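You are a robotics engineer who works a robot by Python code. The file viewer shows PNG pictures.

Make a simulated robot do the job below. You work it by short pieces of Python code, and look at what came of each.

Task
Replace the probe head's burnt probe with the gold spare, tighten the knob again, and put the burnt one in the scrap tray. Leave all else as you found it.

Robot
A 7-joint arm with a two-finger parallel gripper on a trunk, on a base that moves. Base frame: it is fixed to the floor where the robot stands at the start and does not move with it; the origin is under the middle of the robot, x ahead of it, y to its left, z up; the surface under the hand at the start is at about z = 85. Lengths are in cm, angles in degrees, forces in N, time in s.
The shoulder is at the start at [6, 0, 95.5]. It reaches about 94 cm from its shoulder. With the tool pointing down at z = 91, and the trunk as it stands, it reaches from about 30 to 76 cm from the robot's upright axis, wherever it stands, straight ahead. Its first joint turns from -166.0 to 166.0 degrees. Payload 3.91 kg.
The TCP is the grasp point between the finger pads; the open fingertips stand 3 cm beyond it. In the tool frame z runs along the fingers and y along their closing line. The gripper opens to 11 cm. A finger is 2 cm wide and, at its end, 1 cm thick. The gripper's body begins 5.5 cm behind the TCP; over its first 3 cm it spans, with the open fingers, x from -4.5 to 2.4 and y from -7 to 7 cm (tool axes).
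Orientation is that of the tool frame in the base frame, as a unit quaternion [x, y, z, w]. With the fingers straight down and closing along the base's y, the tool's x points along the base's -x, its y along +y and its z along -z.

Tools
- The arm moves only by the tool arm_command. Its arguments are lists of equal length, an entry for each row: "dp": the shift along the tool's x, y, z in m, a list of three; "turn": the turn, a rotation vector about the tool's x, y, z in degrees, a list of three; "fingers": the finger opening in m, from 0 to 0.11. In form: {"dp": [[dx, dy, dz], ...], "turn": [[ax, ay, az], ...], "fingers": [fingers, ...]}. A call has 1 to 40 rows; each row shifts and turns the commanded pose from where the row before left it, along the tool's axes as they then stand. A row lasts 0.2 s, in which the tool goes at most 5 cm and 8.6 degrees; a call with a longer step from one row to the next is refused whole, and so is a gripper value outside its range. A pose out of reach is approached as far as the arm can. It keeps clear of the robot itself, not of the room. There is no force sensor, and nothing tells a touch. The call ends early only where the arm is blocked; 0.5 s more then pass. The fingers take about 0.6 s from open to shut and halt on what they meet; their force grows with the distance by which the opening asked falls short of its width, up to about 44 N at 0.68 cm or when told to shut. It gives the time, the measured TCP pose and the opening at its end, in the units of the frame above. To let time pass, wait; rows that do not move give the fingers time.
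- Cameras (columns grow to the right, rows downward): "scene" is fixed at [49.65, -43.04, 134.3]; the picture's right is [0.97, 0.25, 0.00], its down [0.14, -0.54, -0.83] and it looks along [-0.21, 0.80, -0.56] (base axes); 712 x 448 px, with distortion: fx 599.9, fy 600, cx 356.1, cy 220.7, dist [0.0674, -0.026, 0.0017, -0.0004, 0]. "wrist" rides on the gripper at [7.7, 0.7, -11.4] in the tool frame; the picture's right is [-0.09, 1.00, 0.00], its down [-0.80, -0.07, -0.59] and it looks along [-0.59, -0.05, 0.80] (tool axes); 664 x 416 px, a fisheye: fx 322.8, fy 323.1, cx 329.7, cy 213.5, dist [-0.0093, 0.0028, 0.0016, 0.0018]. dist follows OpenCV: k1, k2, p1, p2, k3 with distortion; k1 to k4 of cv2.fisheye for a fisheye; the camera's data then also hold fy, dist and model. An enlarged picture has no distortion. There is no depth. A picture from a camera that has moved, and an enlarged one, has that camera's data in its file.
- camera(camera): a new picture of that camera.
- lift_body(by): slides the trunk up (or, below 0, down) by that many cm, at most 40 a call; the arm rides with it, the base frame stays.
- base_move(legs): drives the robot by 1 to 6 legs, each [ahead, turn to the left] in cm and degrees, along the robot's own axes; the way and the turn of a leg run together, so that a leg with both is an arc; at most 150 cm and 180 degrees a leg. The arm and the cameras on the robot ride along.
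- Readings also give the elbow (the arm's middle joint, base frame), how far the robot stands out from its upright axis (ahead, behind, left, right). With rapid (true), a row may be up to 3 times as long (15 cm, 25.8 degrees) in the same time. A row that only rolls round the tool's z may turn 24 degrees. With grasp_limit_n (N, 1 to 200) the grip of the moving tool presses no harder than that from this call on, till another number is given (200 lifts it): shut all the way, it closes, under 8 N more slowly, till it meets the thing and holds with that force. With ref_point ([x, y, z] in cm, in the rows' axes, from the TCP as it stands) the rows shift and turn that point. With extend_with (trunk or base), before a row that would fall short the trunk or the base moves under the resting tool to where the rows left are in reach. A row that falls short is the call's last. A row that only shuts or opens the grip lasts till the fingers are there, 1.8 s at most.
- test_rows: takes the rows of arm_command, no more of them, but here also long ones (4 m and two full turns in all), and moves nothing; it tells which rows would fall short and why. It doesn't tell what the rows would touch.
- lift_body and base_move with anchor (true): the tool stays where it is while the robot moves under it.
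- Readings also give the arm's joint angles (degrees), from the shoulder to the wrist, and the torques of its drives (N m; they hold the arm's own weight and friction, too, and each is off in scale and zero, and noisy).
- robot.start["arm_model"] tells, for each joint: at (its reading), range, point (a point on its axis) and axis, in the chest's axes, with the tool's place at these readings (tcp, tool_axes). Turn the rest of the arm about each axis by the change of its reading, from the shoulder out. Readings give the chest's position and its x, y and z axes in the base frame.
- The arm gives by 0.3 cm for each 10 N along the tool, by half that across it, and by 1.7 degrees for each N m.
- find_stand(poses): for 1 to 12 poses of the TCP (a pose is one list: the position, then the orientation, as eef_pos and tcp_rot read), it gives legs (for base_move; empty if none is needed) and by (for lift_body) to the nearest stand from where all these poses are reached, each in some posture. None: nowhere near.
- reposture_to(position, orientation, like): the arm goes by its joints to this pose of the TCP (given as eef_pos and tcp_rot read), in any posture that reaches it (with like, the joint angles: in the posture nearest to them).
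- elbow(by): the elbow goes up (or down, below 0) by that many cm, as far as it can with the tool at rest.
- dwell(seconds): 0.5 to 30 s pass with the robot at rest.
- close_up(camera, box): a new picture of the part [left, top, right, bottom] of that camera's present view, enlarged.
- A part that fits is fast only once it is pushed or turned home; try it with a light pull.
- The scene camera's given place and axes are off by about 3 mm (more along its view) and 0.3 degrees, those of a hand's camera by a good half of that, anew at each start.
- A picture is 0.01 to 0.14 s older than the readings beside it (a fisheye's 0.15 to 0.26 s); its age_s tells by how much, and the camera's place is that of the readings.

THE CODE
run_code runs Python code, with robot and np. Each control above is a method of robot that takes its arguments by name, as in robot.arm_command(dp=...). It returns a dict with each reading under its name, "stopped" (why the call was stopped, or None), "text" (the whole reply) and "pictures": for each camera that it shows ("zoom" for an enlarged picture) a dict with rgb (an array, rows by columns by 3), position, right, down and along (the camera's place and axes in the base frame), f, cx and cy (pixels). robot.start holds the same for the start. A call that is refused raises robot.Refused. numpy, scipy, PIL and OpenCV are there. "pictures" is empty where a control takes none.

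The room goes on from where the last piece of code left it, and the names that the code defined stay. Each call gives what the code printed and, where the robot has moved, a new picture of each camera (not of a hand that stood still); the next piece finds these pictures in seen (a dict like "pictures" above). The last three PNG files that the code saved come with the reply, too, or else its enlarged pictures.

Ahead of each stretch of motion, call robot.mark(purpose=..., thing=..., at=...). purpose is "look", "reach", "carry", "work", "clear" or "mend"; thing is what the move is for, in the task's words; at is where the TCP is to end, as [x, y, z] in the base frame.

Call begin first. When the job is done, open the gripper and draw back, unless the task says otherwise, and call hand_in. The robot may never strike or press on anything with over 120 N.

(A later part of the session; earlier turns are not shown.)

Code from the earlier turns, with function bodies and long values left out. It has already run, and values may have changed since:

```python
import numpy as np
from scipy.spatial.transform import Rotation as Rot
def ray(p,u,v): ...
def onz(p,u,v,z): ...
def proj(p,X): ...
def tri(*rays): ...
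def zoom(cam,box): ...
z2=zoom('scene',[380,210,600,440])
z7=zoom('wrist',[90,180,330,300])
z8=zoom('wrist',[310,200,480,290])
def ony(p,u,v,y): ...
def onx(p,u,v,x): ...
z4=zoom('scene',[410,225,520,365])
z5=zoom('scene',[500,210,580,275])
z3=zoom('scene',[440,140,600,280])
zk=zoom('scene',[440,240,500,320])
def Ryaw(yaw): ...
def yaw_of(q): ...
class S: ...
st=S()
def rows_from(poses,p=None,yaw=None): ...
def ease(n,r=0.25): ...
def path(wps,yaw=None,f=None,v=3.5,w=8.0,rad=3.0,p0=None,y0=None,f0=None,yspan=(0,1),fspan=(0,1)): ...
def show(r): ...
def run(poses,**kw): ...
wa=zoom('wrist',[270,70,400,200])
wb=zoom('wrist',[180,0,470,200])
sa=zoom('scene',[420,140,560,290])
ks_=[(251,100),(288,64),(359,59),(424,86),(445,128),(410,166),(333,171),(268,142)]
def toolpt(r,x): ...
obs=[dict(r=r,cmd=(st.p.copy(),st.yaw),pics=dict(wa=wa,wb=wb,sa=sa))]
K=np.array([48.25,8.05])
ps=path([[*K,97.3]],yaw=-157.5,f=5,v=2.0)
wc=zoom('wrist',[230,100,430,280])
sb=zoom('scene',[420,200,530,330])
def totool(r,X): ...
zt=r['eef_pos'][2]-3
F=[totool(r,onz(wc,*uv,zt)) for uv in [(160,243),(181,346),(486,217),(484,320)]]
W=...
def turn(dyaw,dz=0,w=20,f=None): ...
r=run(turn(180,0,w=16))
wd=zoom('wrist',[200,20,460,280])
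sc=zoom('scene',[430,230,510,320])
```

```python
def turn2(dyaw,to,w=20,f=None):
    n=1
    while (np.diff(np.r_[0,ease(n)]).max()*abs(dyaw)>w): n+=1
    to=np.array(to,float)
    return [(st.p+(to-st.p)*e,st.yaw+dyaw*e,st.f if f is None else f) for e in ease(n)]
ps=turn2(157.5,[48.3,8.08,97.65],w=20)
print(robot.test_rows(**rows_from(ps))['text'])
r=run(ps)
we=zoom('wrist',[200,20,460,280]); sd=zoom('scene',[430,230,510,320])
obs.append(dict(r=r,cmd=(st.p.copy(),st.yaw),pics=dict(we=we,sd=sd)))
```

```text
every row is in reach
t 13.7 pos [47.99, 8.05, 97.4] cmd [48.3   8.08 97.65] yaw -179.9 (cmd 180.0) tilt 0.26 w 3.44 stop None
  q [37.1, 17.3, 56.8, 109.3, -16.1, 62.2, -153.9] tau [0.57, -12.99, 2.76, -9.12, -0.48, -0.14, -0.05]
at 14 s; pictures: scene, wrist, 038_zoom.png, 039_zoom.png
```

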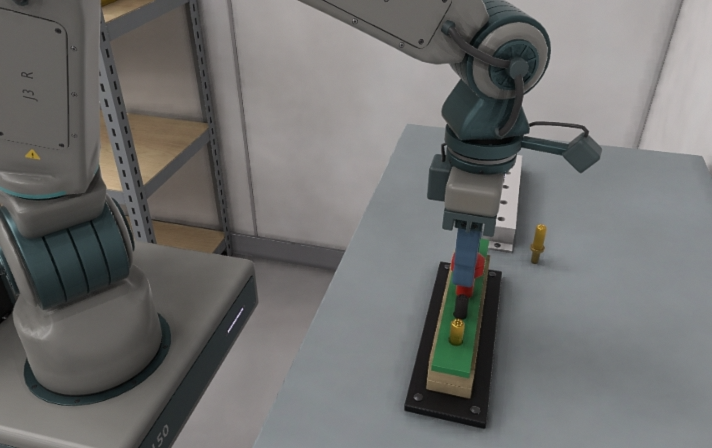

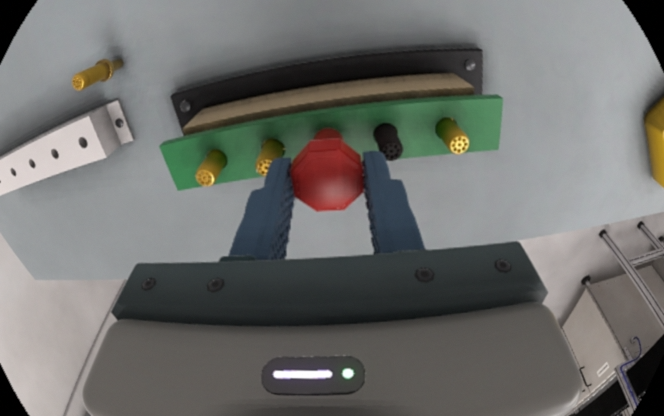

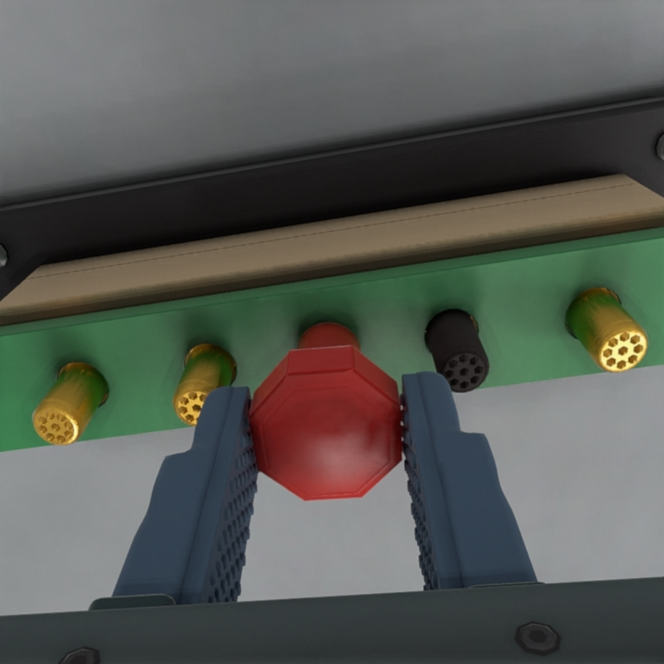

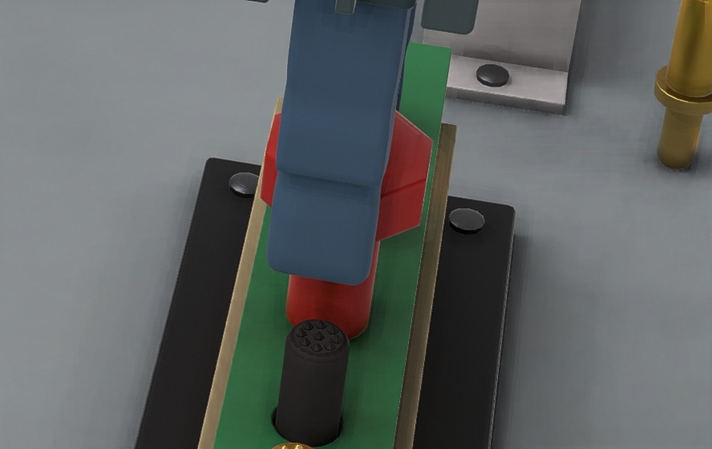

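```python
robot.mark(purpose='work',thing='knob',at=[48.38,8.1,97.45])
ps=[(st.p.copy(),st.yaw,4.8)]+turn2(-315,[48.38,8.1,97.45],w=23,f=4.8)
r=run(ps)
wf=zoom('wrist',[200,20,460,280]); se=zoom('scene',[430,230,510,320])
obs.append(dict(r=r,cmd=(st.p.copy(),st.yaw),pics=dict(wf=wf,se=se)))
```

```text
t 18.1 pos [48.24, 8.17, 97.37] cmd [48.38  8.1  97.45] yaw -135.0 (cmd -135.0) tilt 0.26 w 4.84 stop None
  q [-1.6, 10.9, 10.3, 109.2, -2.0, 60.2, 147.8] tau [-0.63, -14.33, 0.25, -6.7, 0.05, -0.07, -0.05]
at 18 s; pictures: scene, wrist, 042_zoom.png, 043_zoom.png
```

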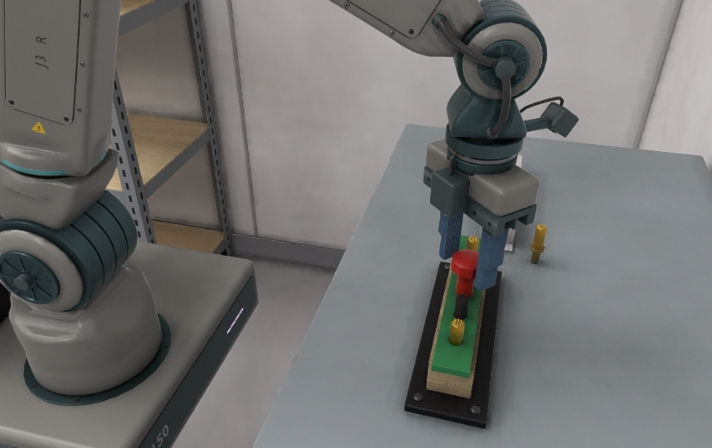

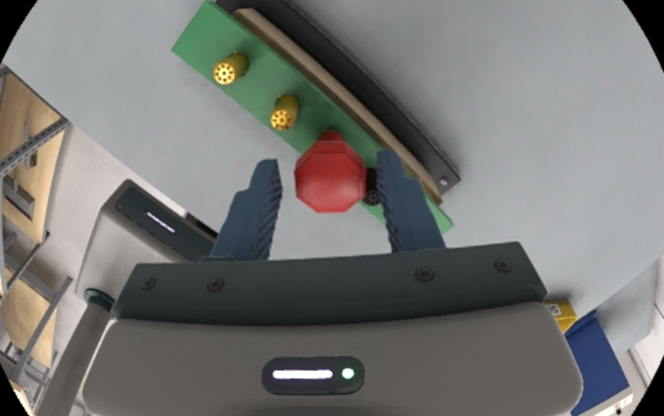

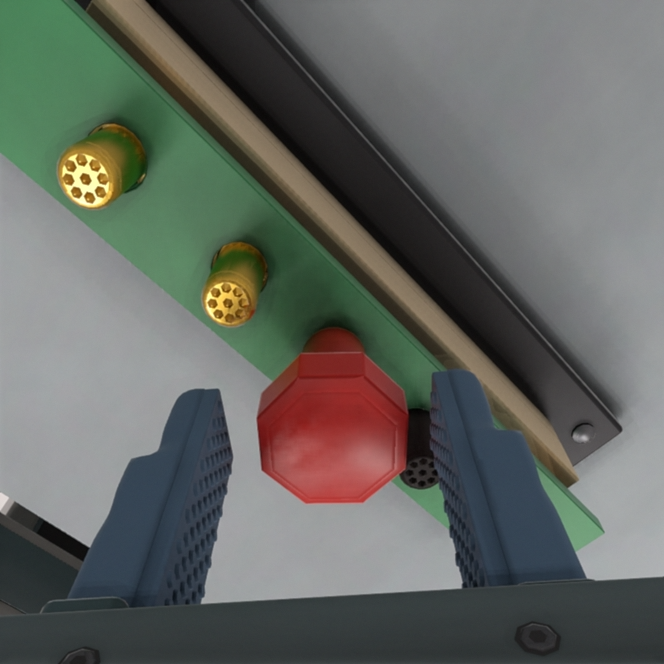

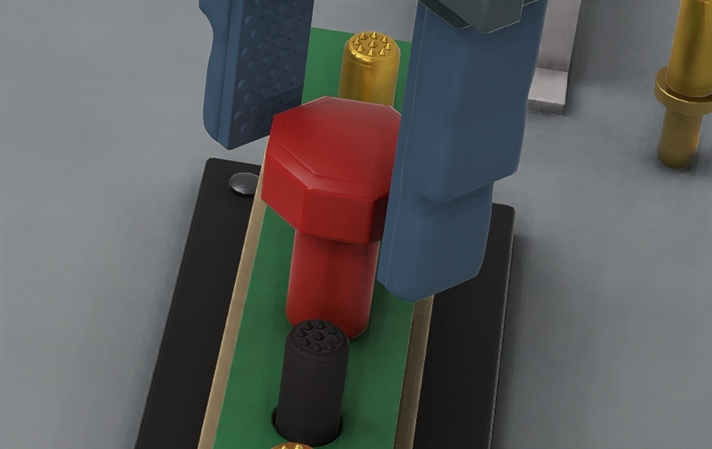

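```python
def knob_z(p,uvs,axis=None):
    out=[]
    for uv in uvs:
        best=min(((abs(np.linalg.norm(onz(p,*uv,z)[:2]-axis)-1.79),z) for z in np.arange(95.6,96.8,0.01)))
        out.append(best[1])
    return out
ax0=np.array([onz(zk,*uv,95.9) for uv in ks_]).mean(0)[:2];print(ax0)
print(knob_z(zk,[(359,59),(333,171),(410,166)],ax0))
print(knob_z(se,[(328,96),(302,187),(372,196)],ax0))
W=np.array([onz(wf,*uv,96.0) for uv in [(299,379),(366,377),(408,416),(406,468),(364,502),(303,503),(261,470),(258,419)]])
print(W.mean(0),totool(r,W.mean(0)),np.linalg.norm((W-W.mean(0))[:,:2],axis=1))
```

```text
[48.3   7.95]
[np.float64(95.88000000000014), np.float64(95.92000000000016), np.float64(95.90000000000015)]
[np.float64(96.0000000000002), np.float64(96.0100000000002), np.float64(96.12000000000026)]
[47.98  7.98 96.  ] [-0.31 -0.04  1.37] [1.75 1.78 1.78 1.79 1.77 1.79 1.8  1.76]
at 18 s; pictures: none, as the robot has not moved
```

```python
robot.mark(purpose='work',thing='knob',at=[48.38,8.1,97.8])
ps=[(st.p.copy(),st.yaw,0.)]+turn2(315,[48.35,8.1,97.8],w=22,f=0.)
r=run(ps)
wg=zoom('wrist',[200,20,460,280]); sf=zoom('scene',[430,230,510,320])
obs.append(dict(r=r,cmd=(st.p.copy(),st.yaw),pics=dict(wg=wg,sf=sf)))
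```

```text
t 22.7 pos [48.35, 8.09, 97.52] cmd [48.35  8.1  97.8 ] yaw -179.9 (cmd 180.0) tilt 0.16 w 3.44 stop None
  q [36.5, 16.8, 55.9, 109.1, -15.7, 62.1, -154.4] tau [0.0, -13.69, 3.66, -8.52, 0.09, 0.55, -0.09]
at 23 s; pictures: scene, wrist, 046_zoom.png, 047_zoom.png
```

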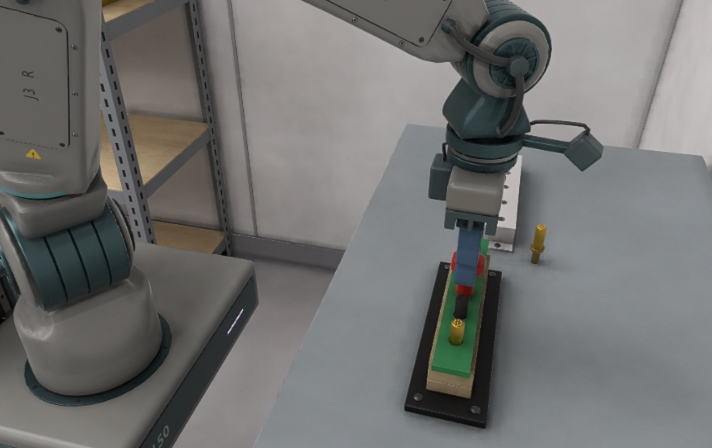

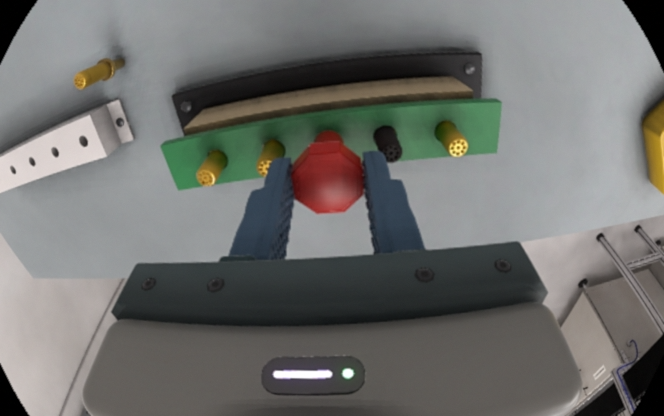

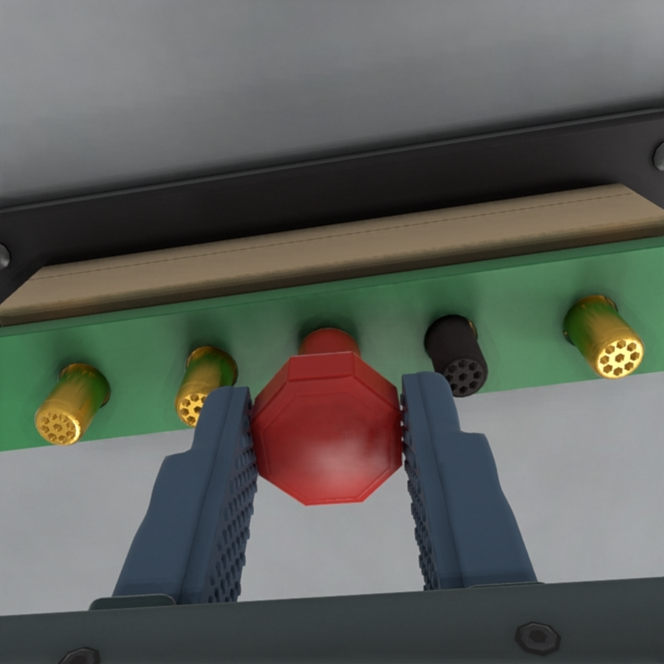

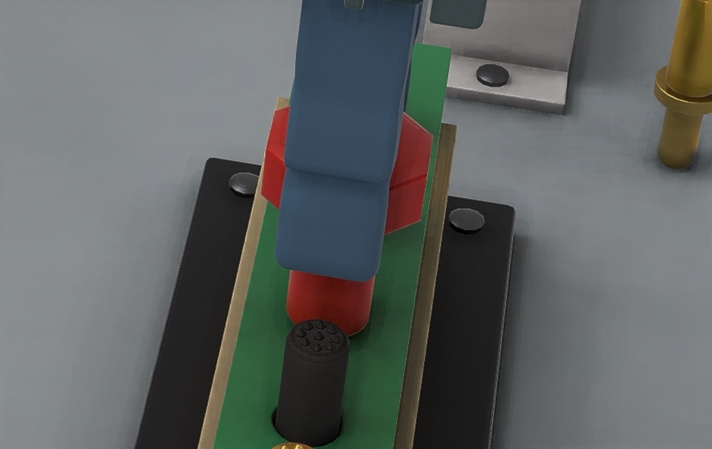

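```python
robot.mark(purpose='work',thing='knob',at=[48.35,8.1,97.95])
ps=[(st.p.copy(),st.yaw,4.8)]+turn2(-315,[48.38,8.08,97.57],w=23,f=4.8)
r=run(ps)
ps=[(st.p.copy(),st.yaw,0.)]+turn2(315,[48.35,8.1,97.95],w=22,f=0.)
r=run(ps)
wh=zoom('wrist',[200,20,460,280]); sg=zoom('scene',[430,230,510,320])
obs.append(dict(r=r,cmd=(st.p.copy(),st.yaw),pics=dict(wh=wh,sg=sg)))
```

```text
t 27.1 pos [48.31, 8.09, 97.52] cmd [48.38  8.08 97.57] yaw -135.0 (cmd -135.0) tilt 0.16 w 4.84 stop None
  q [-1.6, 10.8, 10.2, 109.0, -2.0, 60.4, 147.7] tau [-0.68, -14.39, 0.29, -6.75, 0.07, -0.08, -0.05]
t 31.7 pos [48.27, 8.1, 97.61] cmd [48.35  8.1  97.95] yaw -179.7 (cmd 180.0) tilt 0.16 w 3.43 stop None
  q [36.5, 16.7, 55.8, 109.0, -15.4, 62.3, -154.9] tau [-0.24, -13.76, 3.41, -8.71, 0.06, 0.53, -0.07]
at 32 s; pictures: scene, wrist, 051_zoom.png, 052_zoom.png
```

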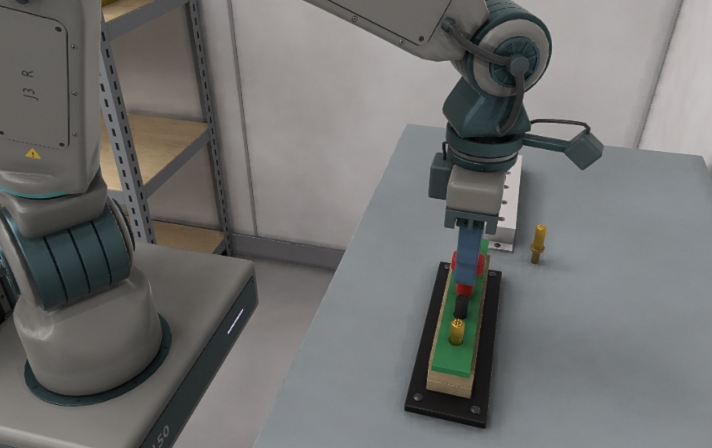

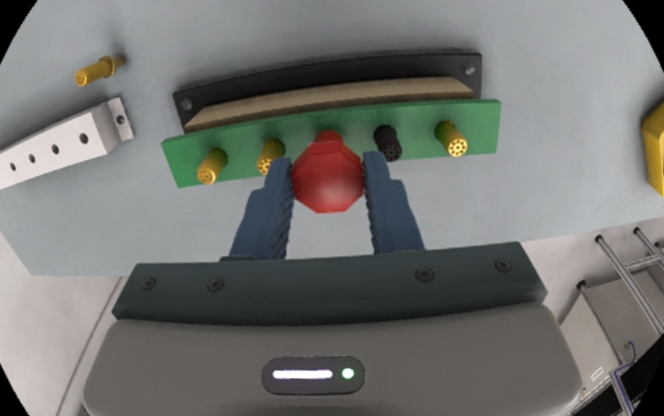

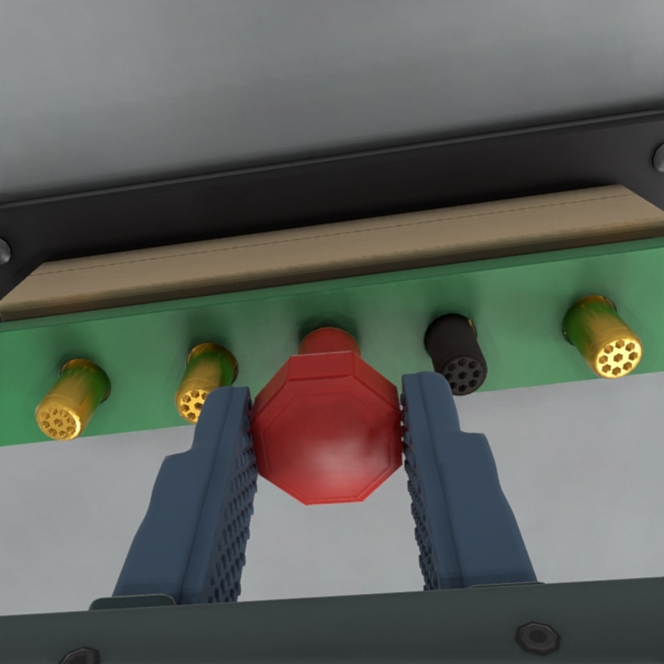

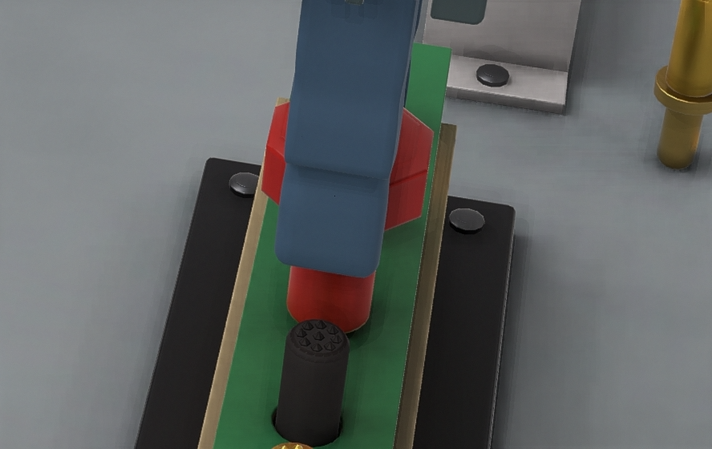

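```python
total=967.5
def stroke_out(z0,z1):
    global total
    robot.mark(purpose='work',thing='knob',at=[48.35,8.1,z1])
    ps=[(st.p.copy(),st.yaw,4.8)]+turn2(-315,[48.38,8.08,z0],w=23,f=4.8)
    r=run(ps)
    ps=[(st.p.copy(),st.yaw,0.)]+turn2(315,[48.35,8.1,z1],w=22,f=0.)
    r=run(ps); total+=315
    return r
r=stroke_out(97.68,98.06)
sh=zoom('scene',[430,230,510,320])
```

```text
t 36.3 pos [48.25, 8.15, 97.63] cmd [48.38  8.08 97.68] yaw -135.0 (cmd -135.0) tilt 0.26 w 4.84 stop None
  q [-1.3, 10.8, 10.8, 108.9, -2.3, 60.7, 147.9] tau [-0.9, -14.48, 0.29, -7.31, 0.11, 0.01, -0.03]
t 40.9 pos [48.32, 8.11, 97.88] cmd [48.35  8.1  98.06] yaw -179.9 (cmd 180.0) tilt 0.11 w 3.42 stop None
  q [35.7, 16.3, 54.8, 108.7, -14.9, 62.5, -155.3] tau [-0.02, -13.6, 3.27, -8.0, 0.2, 0.62, -0.14]
at 41 s; pictures: scene, wrist, 056_zoom.png
```

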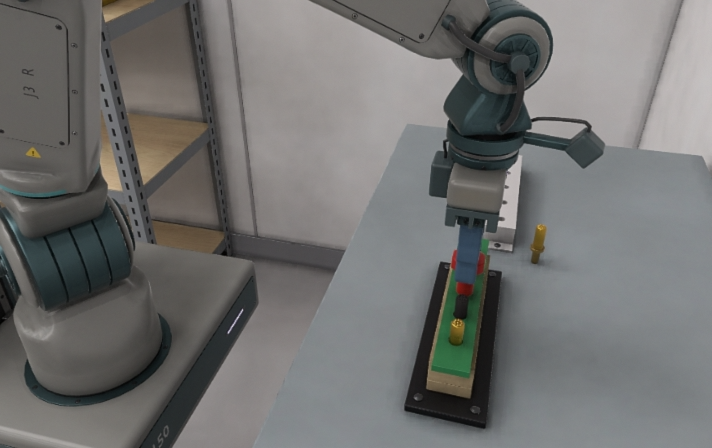

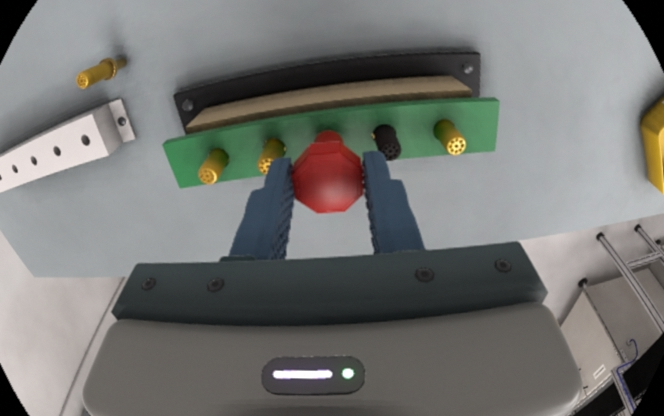

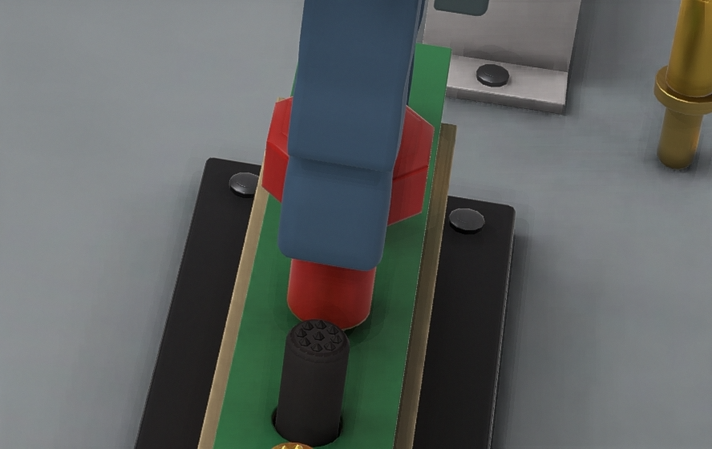

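```python
r=run([(st.p+np.array([0,0,0.3]),st.yaw,0.)])
si=zoom('scene',[430,230,510,320])
```

```text
t 41.3 pos [48.32, 8.11, 97.88] cmd [48.35  8.1  98.36] yaw -179.9 (cmd 180.0) tilt 0.11 w 3.42 stop None
  q [35.7, 16.3, 54.8, 108.8, -14.9, 62.6, -155.2] tau [-0.47, -15.94, 4.47, -9.27, 0.57, 0.69, -0.12]
at 41 s; pictures: scene, wrist, 059_zoom.png
```

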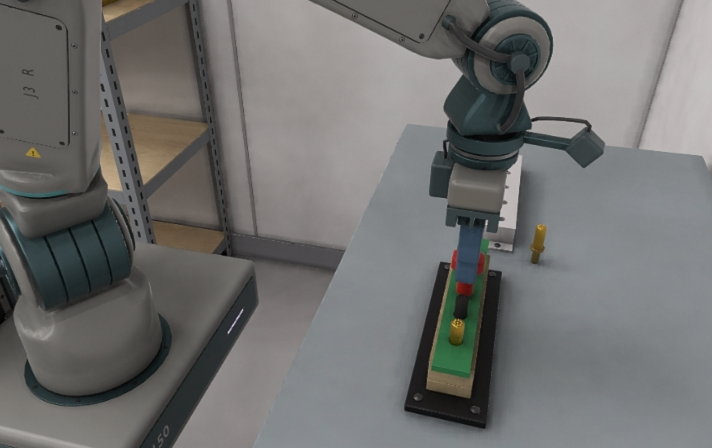

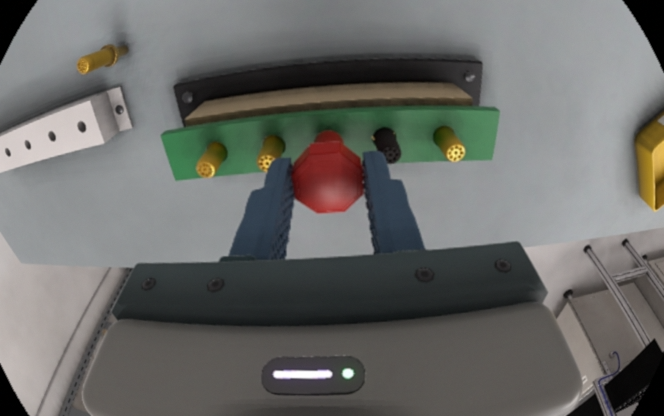

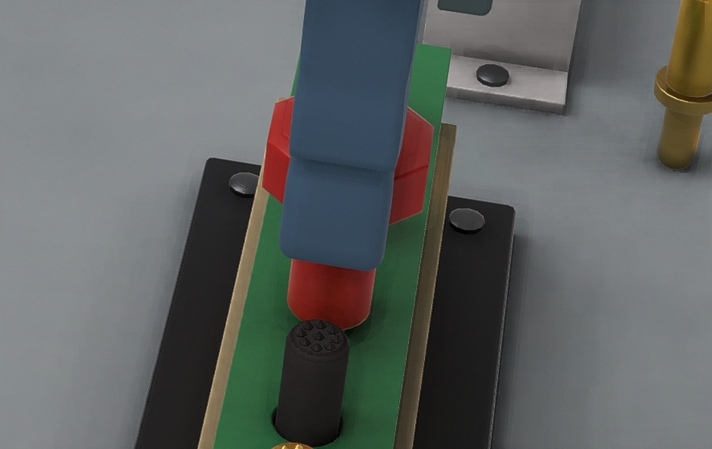

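```python
def stroke_out(z0,z1):
    global total
    robot.mark(purpose='work',thing='knob',at=[48.35,8.1,z1])
    ps=[(np.array([*st.p[:2],z0]),st.yaw,4.8),(np.array([*st.p[:2],z0]),st.yaw-3,4.8)]
    st0=(st.p.copy(),st.yaw); st.p=ps[-1][0].copy(); st.yaw-=3
    ps+=turn2(-312,[48.38,8.08,z0],w=23,f=4.8); st.p,st.yaw=st0
    return ps
ps=[(np.array([48.35,8.1,97.9]),st.yaw,0.),(np.array([48.35,8.1,97.9]),st.yaw,4.8)]
robot.mark(purpose='work',thing='knob',at=[48.35,8.1,98.25])
r=run(ps)
r=run(turn2(-315,[48.38,8.08,97.8],w=23,f=4.8))
r=run([(st.p.copy(),st.yaw,0.)]+turn2(315,[48.35,8.1,98.25],w=22,f=0.)); total+=315
sj=zoom('scene',[430,230,510,320])
```

```text
t 42.0 pos [48.25, 8.09, 97.92] cmd [48.35  8.1  97.9 ] yaw -179.5 (cmd 180.0) tilt 0.11 w 4.85 stop None
  q [35.7, 16.3, 54.8, 108.7, -14.9, 62.6, -155.4] tau [-0.36, -10.98, 2.11, -7.05, -0.02, 0.07, -0.04]
t 46.1 pos [48.2, 8.22, 97.7] cmd [48.38  8.08 97.8 ] yaw -134.8 (cmd -135.0) tilt 0.26 w 4.85 stop None
  q [-1.3, 10.7, 10.6, 108.7, -2.0, 60.9, 147.6] tau [-0.08, -14.39, 0.42, -7.3, 0.07, 0.06, -0.11]
t 50.7 pos [48.24, 8.13, 98.19] cmd [48.35  8.1  98.25] yaw -179.7 (cmd 180.0) tilt 0.26 w 3.45 stop None
  q [35.3, 15.8, 54.4, 108.4, -14.6, 62.8, -155.6] tau [-0.14, -11.34, 2.37, -7.05, -0.02, 0.04, -0.05]
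at 51 s; pictures: scene, wrist, 064_zoom.png
```

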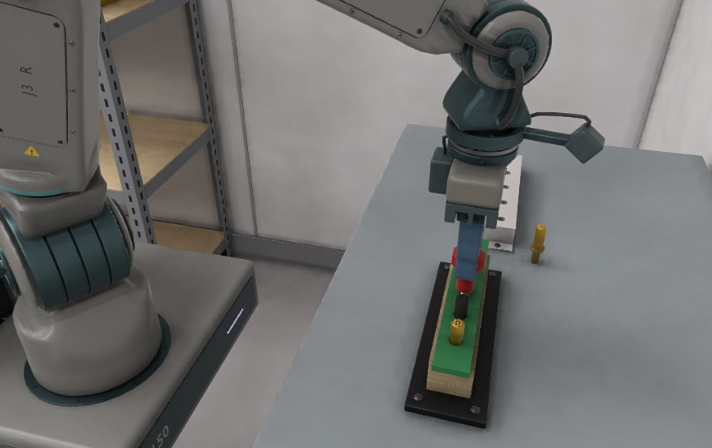

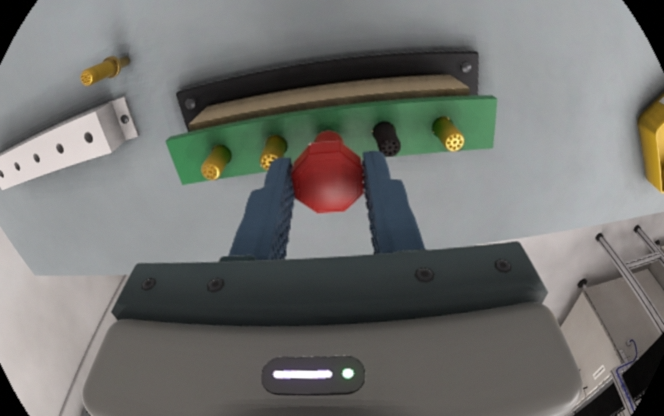

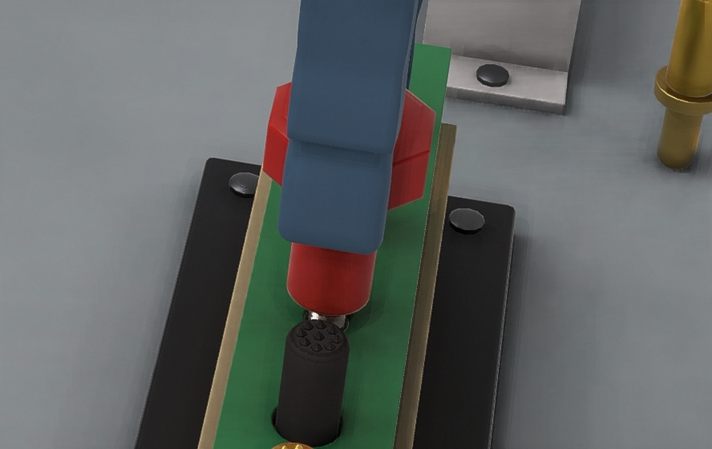

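```python
obs.append(dict(r=r,cmd=(st.p.copy(),st.yaw),pics=dict(sj=sj)))
knob_free=dict(cmd=st.p.copy(),r=r)
robot.mark(purpose='carry',thing='knob',at=[48.35,8.1,103])
r=run(path([[48.35,8.1,103]],v=1.2))
sk=zoom('scene',[420,180,520,320]); wk=zoom('wrist',[170,20,490,280])
obs.append(dict(r=r,cmd=(st.p.copy(),st.yaw),pics=dict(sk=sk,wk=wk)))
```

```text
t 52.2 pos [48.19, 8.06, 103.11] cmd [ 48.35   8.1  103.  ] yaw -179.9 (cmd 180.0) tilt 0.16 w 3.45 stop None
  q [37.0, 12.5, 55.5, 103.2, -11.1, 69.9, -158.5] tau [-0.19, -10.81, 2.05, -7.48, 0.09, 0.03, -0.07]
at 52 s; pictures: scene, wrist, 067_zoom.png, 068_zoom.png
```

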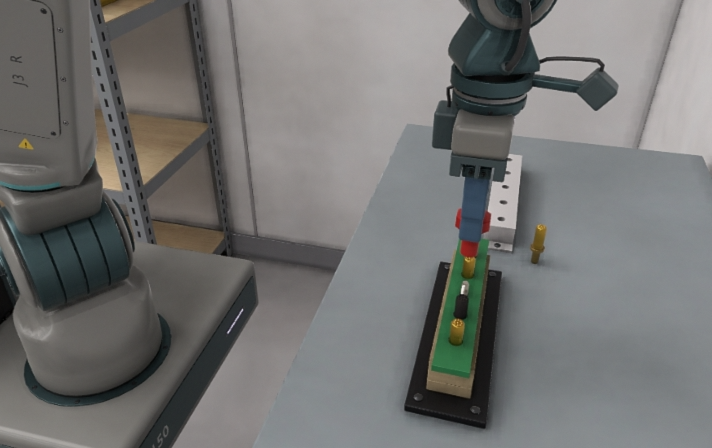

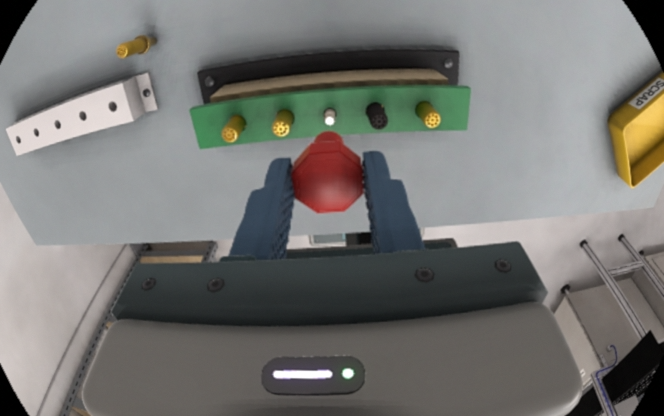

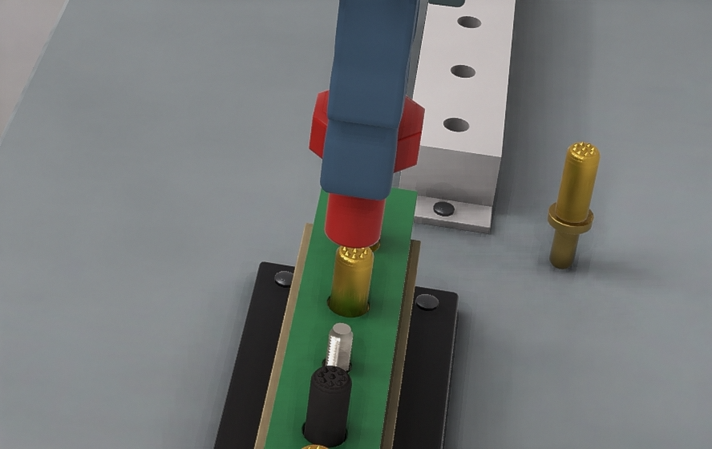

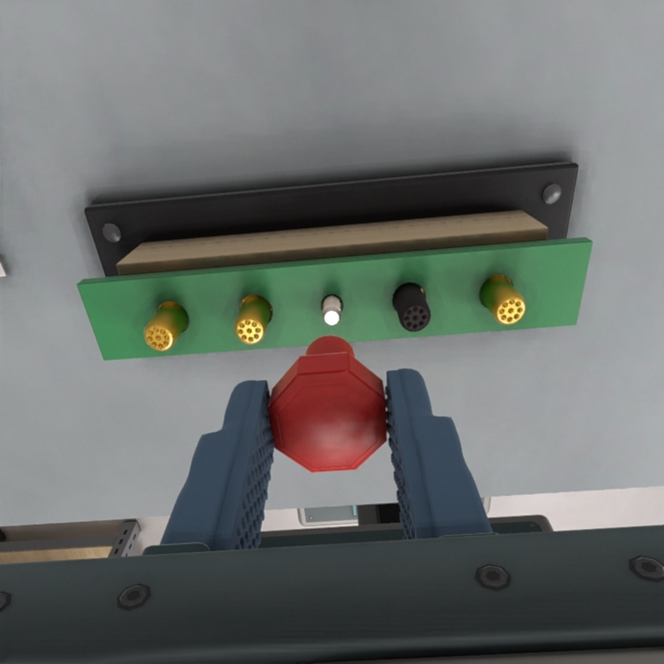

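```python
KN=np.array([57.0,2.5])
robot.mark(purpose='carry',thing='knob',at=[*KN,91.25])
ps=path([[*KN,102],[*KN,92.6]],yaw=135,v=3.0,rad=5,yspan=(0,0.8))
ps+=[(np.array([*KN,z]),135,0.) for z in (92.0,91.6,91.35,91.25)]
r=run(ps)
sl=zoom('scene',[490,300,630,440])
```

```text
t 55.1 pos [56.95, 2.52, 91.21] cmd [57.    2.5  91.25] yaw 135.1 (cmd 135.0) tilt 0.34 w 3.45 stop None
  q [24.9, 30.1, 37.8, 98.2, -21.3, 59.1, -114.8] tau [-0.57, -17.94, 3.08, -6.63, -0.03, -0.03, -0.05]
at 55 s; pictures: scene, wrist, 071_zoom.png
```

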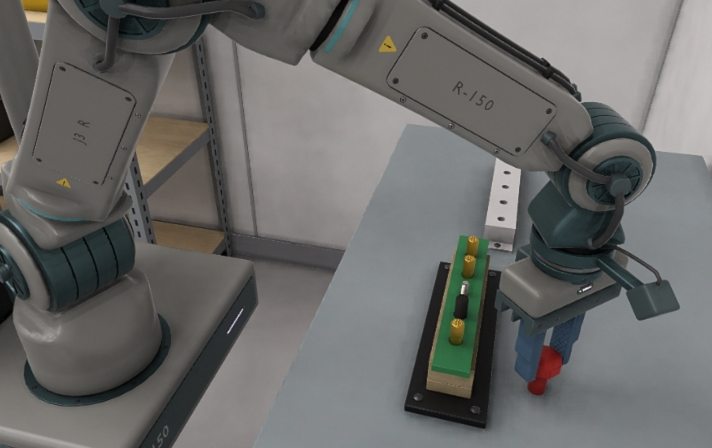

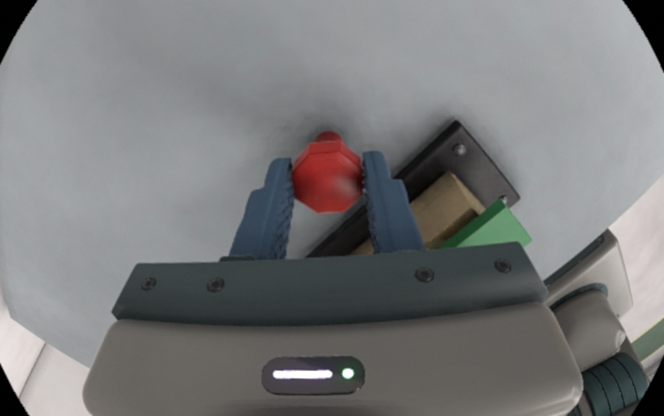

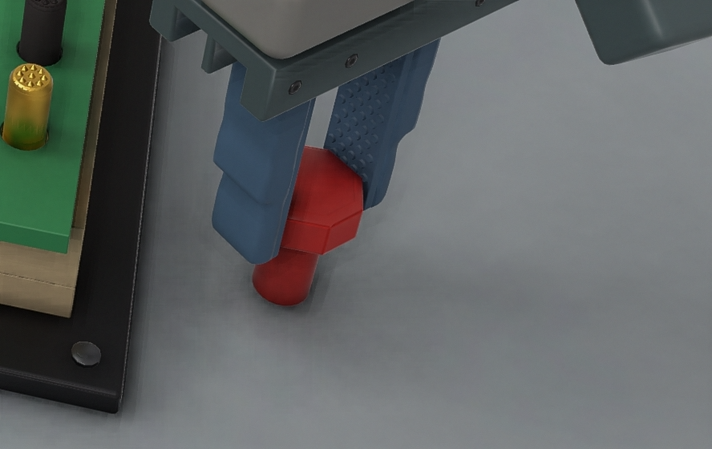

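```python
sm=zoom('scene',[515,340,575,400])
for uv in [(281,305)]:
    print(ony(sl,*uv,2.38-0.88), onz(sl,*uv,85))
print(ony(sl,327,224,2.38-1.78),ony(sl,323,254,2.38-1.78))
print(ony(sj,330,316,7.95-0.88), ony(sk,353,247,7.95-0.88))
```

```text
[56.84  1.5  85.21] [56.88  1.69 85.  ]
[57.42  0.6  90.03] [57.52  0.6  88.75]
[48.4   7.07 92.14] [48.35  7.07 96.99]
at 55 s; pictures: 073_zoom.png
```

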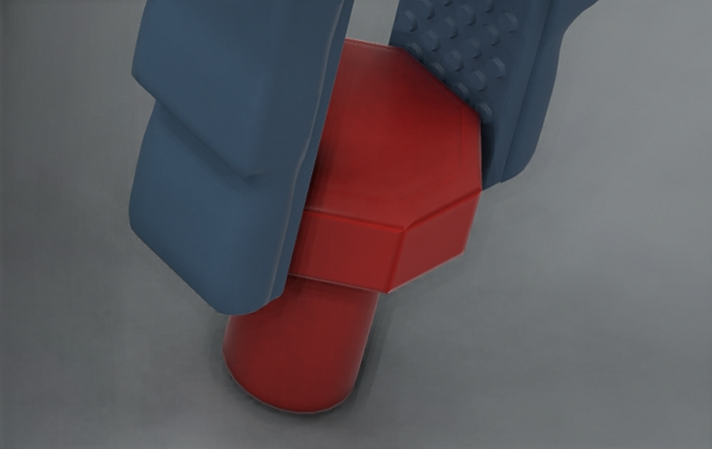

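```python
r=run([(np.array([*KN,91.05]),135,0.),(np.array([*KN,91.05]),135,0.)])
knob_set=dict(cmd=st.p.copy(),r=r)
robot.mark(purpose='clear',thing='knob',at=[*KN,99])
r=run([(st.p.copy(),135,5.5)])
robot.mark(purpose='reach',thing='retaining plate',at=[48.35,8.07,93.55])
ps=path([[*KN,99.5],[48.35,8.07,100.5],[48.35,8.07,98]],yaw=90,f=5.5,v=2.5,rad=3,yspan=(0.25,0.9))
r=run(ps)
sn=zoom('scene',[410,200,570,410]); wl=zoom('wrist',[200,0,460,260])
obs.append(dict(r=r,cmd=(st.p.copy(),st.yaw),pics=dict(sn=sn,wl=wl)))
```

```text
t 55.7 pos [56.95, 2.53, 91.18] cmd [57.    2.5  91.05] yaw 135.0 (cmd 135.0) tilt 0.36 w 3.45 stop None
  q [24.9, 30.1, 37.8, 98.3, -21.4, 59.0, -114.7] tau [-0.61, -16.75, 2.84, -5.64, 0.01, -0.17, -0.03]
t 56.3 pos [56.96, 2.59, 91.12] cmd [57.    2.5  91.05] yaw 135.0 (cmd 135.0) tilt 0.26 w 5.52 stop None
  q [25.2, 30.3, 37.9, 98.3, -21.0, 58.9, -115.1] tau [0.05, -17.67, 3.36, -6.36, 0.03, -0.04, -0.1]
t 59.0 pos [48.14, 8.09, 98.13] cmd [48.35  8.07 98.  ] yaw 90.3 (cmd 90.0) tilt 0.36 w 5.52 stop None
  q [19.6, 12.3, 34.8, 108.5, -8.0, 61.8, -71.9] tau [0.12, -13.12, 1.27, -6.86, 0.12, -0.01, -0.12]
at 59 s; pictures: scene, wrist, 077_zoom.png, 078_zoom.png
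```

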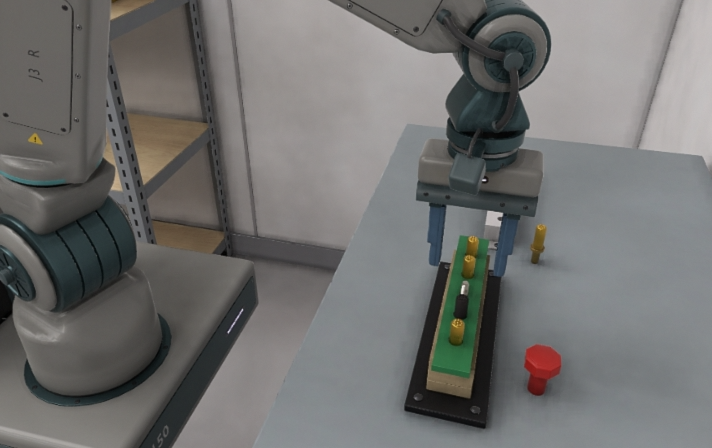

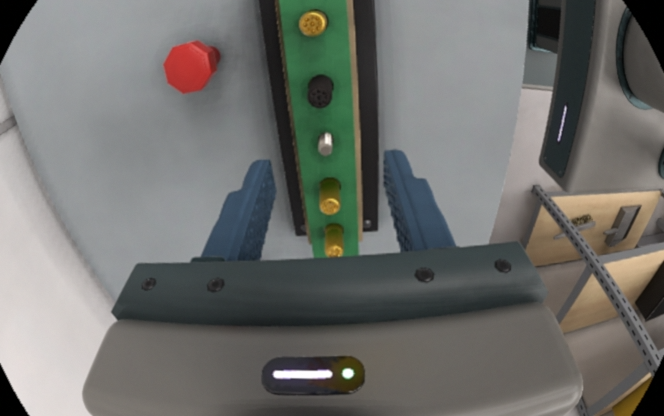

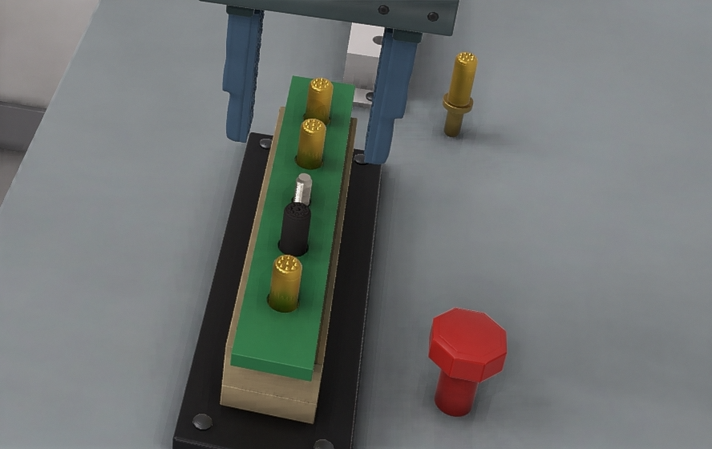

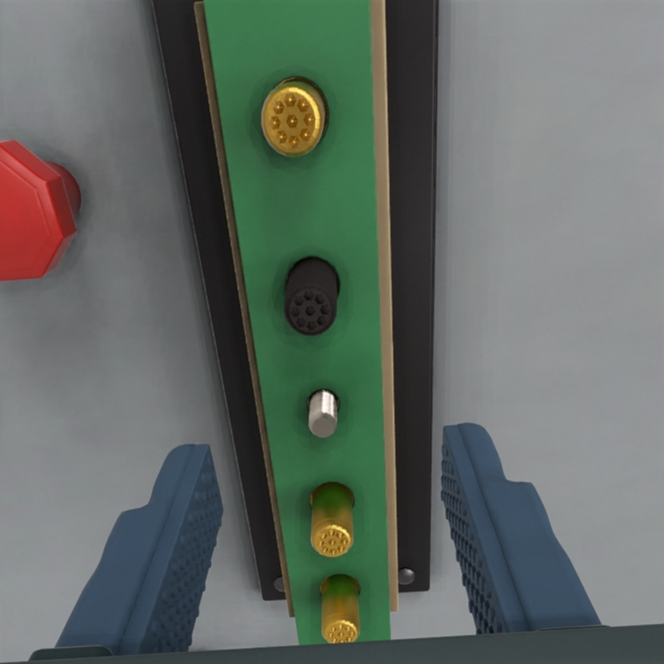

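```python
from scipy.optimize import least_squares
def rd(name):
    for o in obs:
        if name in o['pics']: return o['pics'][name],o['r']
views={n:rd(n) for n in ['wa','wb','wc','wd','wf','wk','wl']}
views['z7']=(z7,robot.start); views['z8']=(z8,robot.start)
sviews=dict(z2=z2,z4=z4,zk=zk,sk=sk,sn=sn,se=se,z3=z3,z5=z5,sa=sa,sb=sb)
M=dict(
 P1=dict(wb=(509,500),wd=(31,321),wk=(509,311),wl=(293,121),z4=(333,315),sn=(287,263)),
 P2=dict(wa=(518,396),wb=(426,464),wd=(190,359),wf=(421,473),wk=(416,318),wl=(310,311),zk=(314,323)),
 P3=dict(wa=(88,201),wb=(263,389),wc=(127,190),wf=(227,304),wk=(250,332),wl=(333,543),sk=(354,254),sn=(313,125)),
 P4=dict(wb=(160,342),wd=(590,454),wf=(86,179),wk=(159,338),wl=(341,633),z4=(383,45),se=(373,44),sn=(321,84)),
 ST=dict(wk=(332,317),wl=(323,425),sk=(342,329),sn=(304,178)),
 S1=dict(z2=(215.5,367),z7=(152,305)),
 S2=dict(z2=(274,112),z7=(518,282),wl=(406,576)),
 S3=dict(z2=(362,125),z7=(537,353),wb=(136,189),wk=(112,233)),
 S4=dict(z2=(327,389),wb=(566,412),wk=(552,194),wf=(583,433)),
 RS=dict(z2=(372,69),z8=(62,345)))
def adj(p,dt,dr):
    q=dict(p); Rr=Rot.from_rotvec(np.radians(dr))
    q['position']=np.array(p['position'])+dt
    for k in('right','down','along'): q[k]=Rr.apply(np.array(p[k]))
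    return q
def wadj(p,r,cal,e=np.zeros(6)):
    Rt=Rot.from_quat(r['tcp_rot'])
    q=adj(p,Rt.apply(cal[:3]),Rt.apply(cal[3:6]))
    Re=Rot.from_rotvec(np.radians(e[3:])); t=np.array(r['eef_pos'])
    return adj(q,t+e[:3]+Re.apply(q['position']-t)-q['position'],e[3:])
def bundle(M,views,sviews,extra=None):
    names=list(M); pid={}
    for n,(p,r) in views.items(): pid.setdefault(r['time_s'],len(pid))
    X0=[tri(*[ray(views[v][0] if v in views else sviews[v],*uv) for v,uv in M[n].items()])[0] for n in names]
    def un(x): return x[:6],x[6:12],x[12:12+6*len(pid)].reshape(-1,6),x[12+6*len(pid):].reshape(-1,3)
    def res(x):
        cw,cs,E,X=un(x); out=list(cw/np.array([.2]*3+[.2]*3))+list(cs/np.array([.3,.35,.35,.3,.3,.3]))+list((E/np.array([.08]*3+[.15]*3)).ravel())
        C={v:wadj(p,r,cw,E[pid[r['time_s']]]) for v,(p,r) in views.items()}; C.update({v:adj(p,cs[:3],cs[3:]) for v,p in sviews.items()})
        for n,x_ in zip(names,X):
            for v,uv in M[n].items(): out+=list((proj(C[v],x_)[0]-uv)/1.2)
        if extra: out+=extra(C,cw,E,pid)
        return np.array(out)
    s=least_squares(res,np.r_[np.zeros(12+6*len(pid)),np.ravel(X0)])
    cw,cs,E,X=un(s.x); return cw,cs,{t:E[i] for t,i in pid.items()},dict(zip(names,X)),s
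cw,cs,E,L,s=bundle(M,views,sviews)
print(cw,cs,np.sqrt(np.mean(s.fun**2)));
for t,e in E.items():print(t,e)
for n,x in L.items():print(n,x)
q=wadj(wc,obs[1]['r'],cw)
for z in (3,2.8,2.6):
    print(z,np.array([totool(obs[1]['r'],onz(q,*uv,obs[1]['r']['eef_pos'][2]-z)) for uv in [(160,243),(181,346),(486,217),(484,320)]]).round(2).tolist())
```

```text
[ 0.33  0.06 -0.03 -0.19  0.26 -0.07] [-0.09  0.73 -0.09 -0.6  -0.03 -0.  ] 1.494218419961089
5.5 [ 0.02  0.02  0.18 -0.11  0.17 -0.36]
7.1 [-0.05 -0.02  0.02 -0.    0.01  0.01]
11.4 [ 0.04 -0.07 -0.17  0.18 -0.04 -0.71]
18.1 [ 0.06 -0.    0.22  0.27 -0.24  1.19]
52.2 [ 0.    0.02 -0.04  0.04  0.13 -0.3 ]
59.0 [-0.04 -0.02 -0.14 -0.08 -0.03  0.06]
0.0 [-0.02  0.04 -0.06  0.04  0.11  0.15]
P1 [48.24  0.79 93.43]
P2 [48.22  4.58 93.34]
P3 [48.23 11.51 93.07]
P4 [48.27 15.52 92.84]
ST [48.25  7.99 92.44]
S1 [45.3  -2.58 85.65]
S2 [45.42 18.97 85.55]
S3 [51.21 19.03 85.47]
S4 [50.93 -2.89 86.09]
RS [51.42 26.44 84.74]
3 [[0.98, -2.63, 3.0], [-1.0, -2.63, 3.0], [0.97, 2.64, 3.0], [-0.94, 2.62, 3.0]]
2.8 [[1.07, -2.58, 2.8], [-0.88, -2.59, 2.8], [1.07, 2.61, 2.8], [-0.82, 2.59, 2.8]]
2.6 [[1.17, -2.53, 2.6], [-0.76, -2.54, 2.6], [1.17, 2.58, 2.6], [-0.69, 2.56, 2.6]]
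at 59 s; pictures: none, as the robot has not moved
```

```python
r=robot.dwell(seconds=0.5); show(r)
wl2=zoom('wrist',[200,0,460,260])
print(np.abs(wl2['rgb'].astype(float)-wl['rgb']).mean())
so=zoom('scene',[415,195,525,335])
obs.append(dict(r=r,cmd=(st.p.copy(),st.yaw),pics=dict(wl2=wl2,so=so)))
```

```text
t 59.5 pos [48.14, 8.08, 98.15] cmd [48.35  8.07 98.  ] yaw 90.4 (cmd 90.0) tilt 0.23 w 5.52 stop None
  q [19.6, 12.3, 34.8, 108.5, -8.0, 61.8, -71.9] tau [-0.48, -12.92, 1.36, -7.09, 0.03, 0.0, -0.07]
9.385304017273915
at 60 s; pictures: scene, wrist, 081_zoom.png, 082_zoom.png
```

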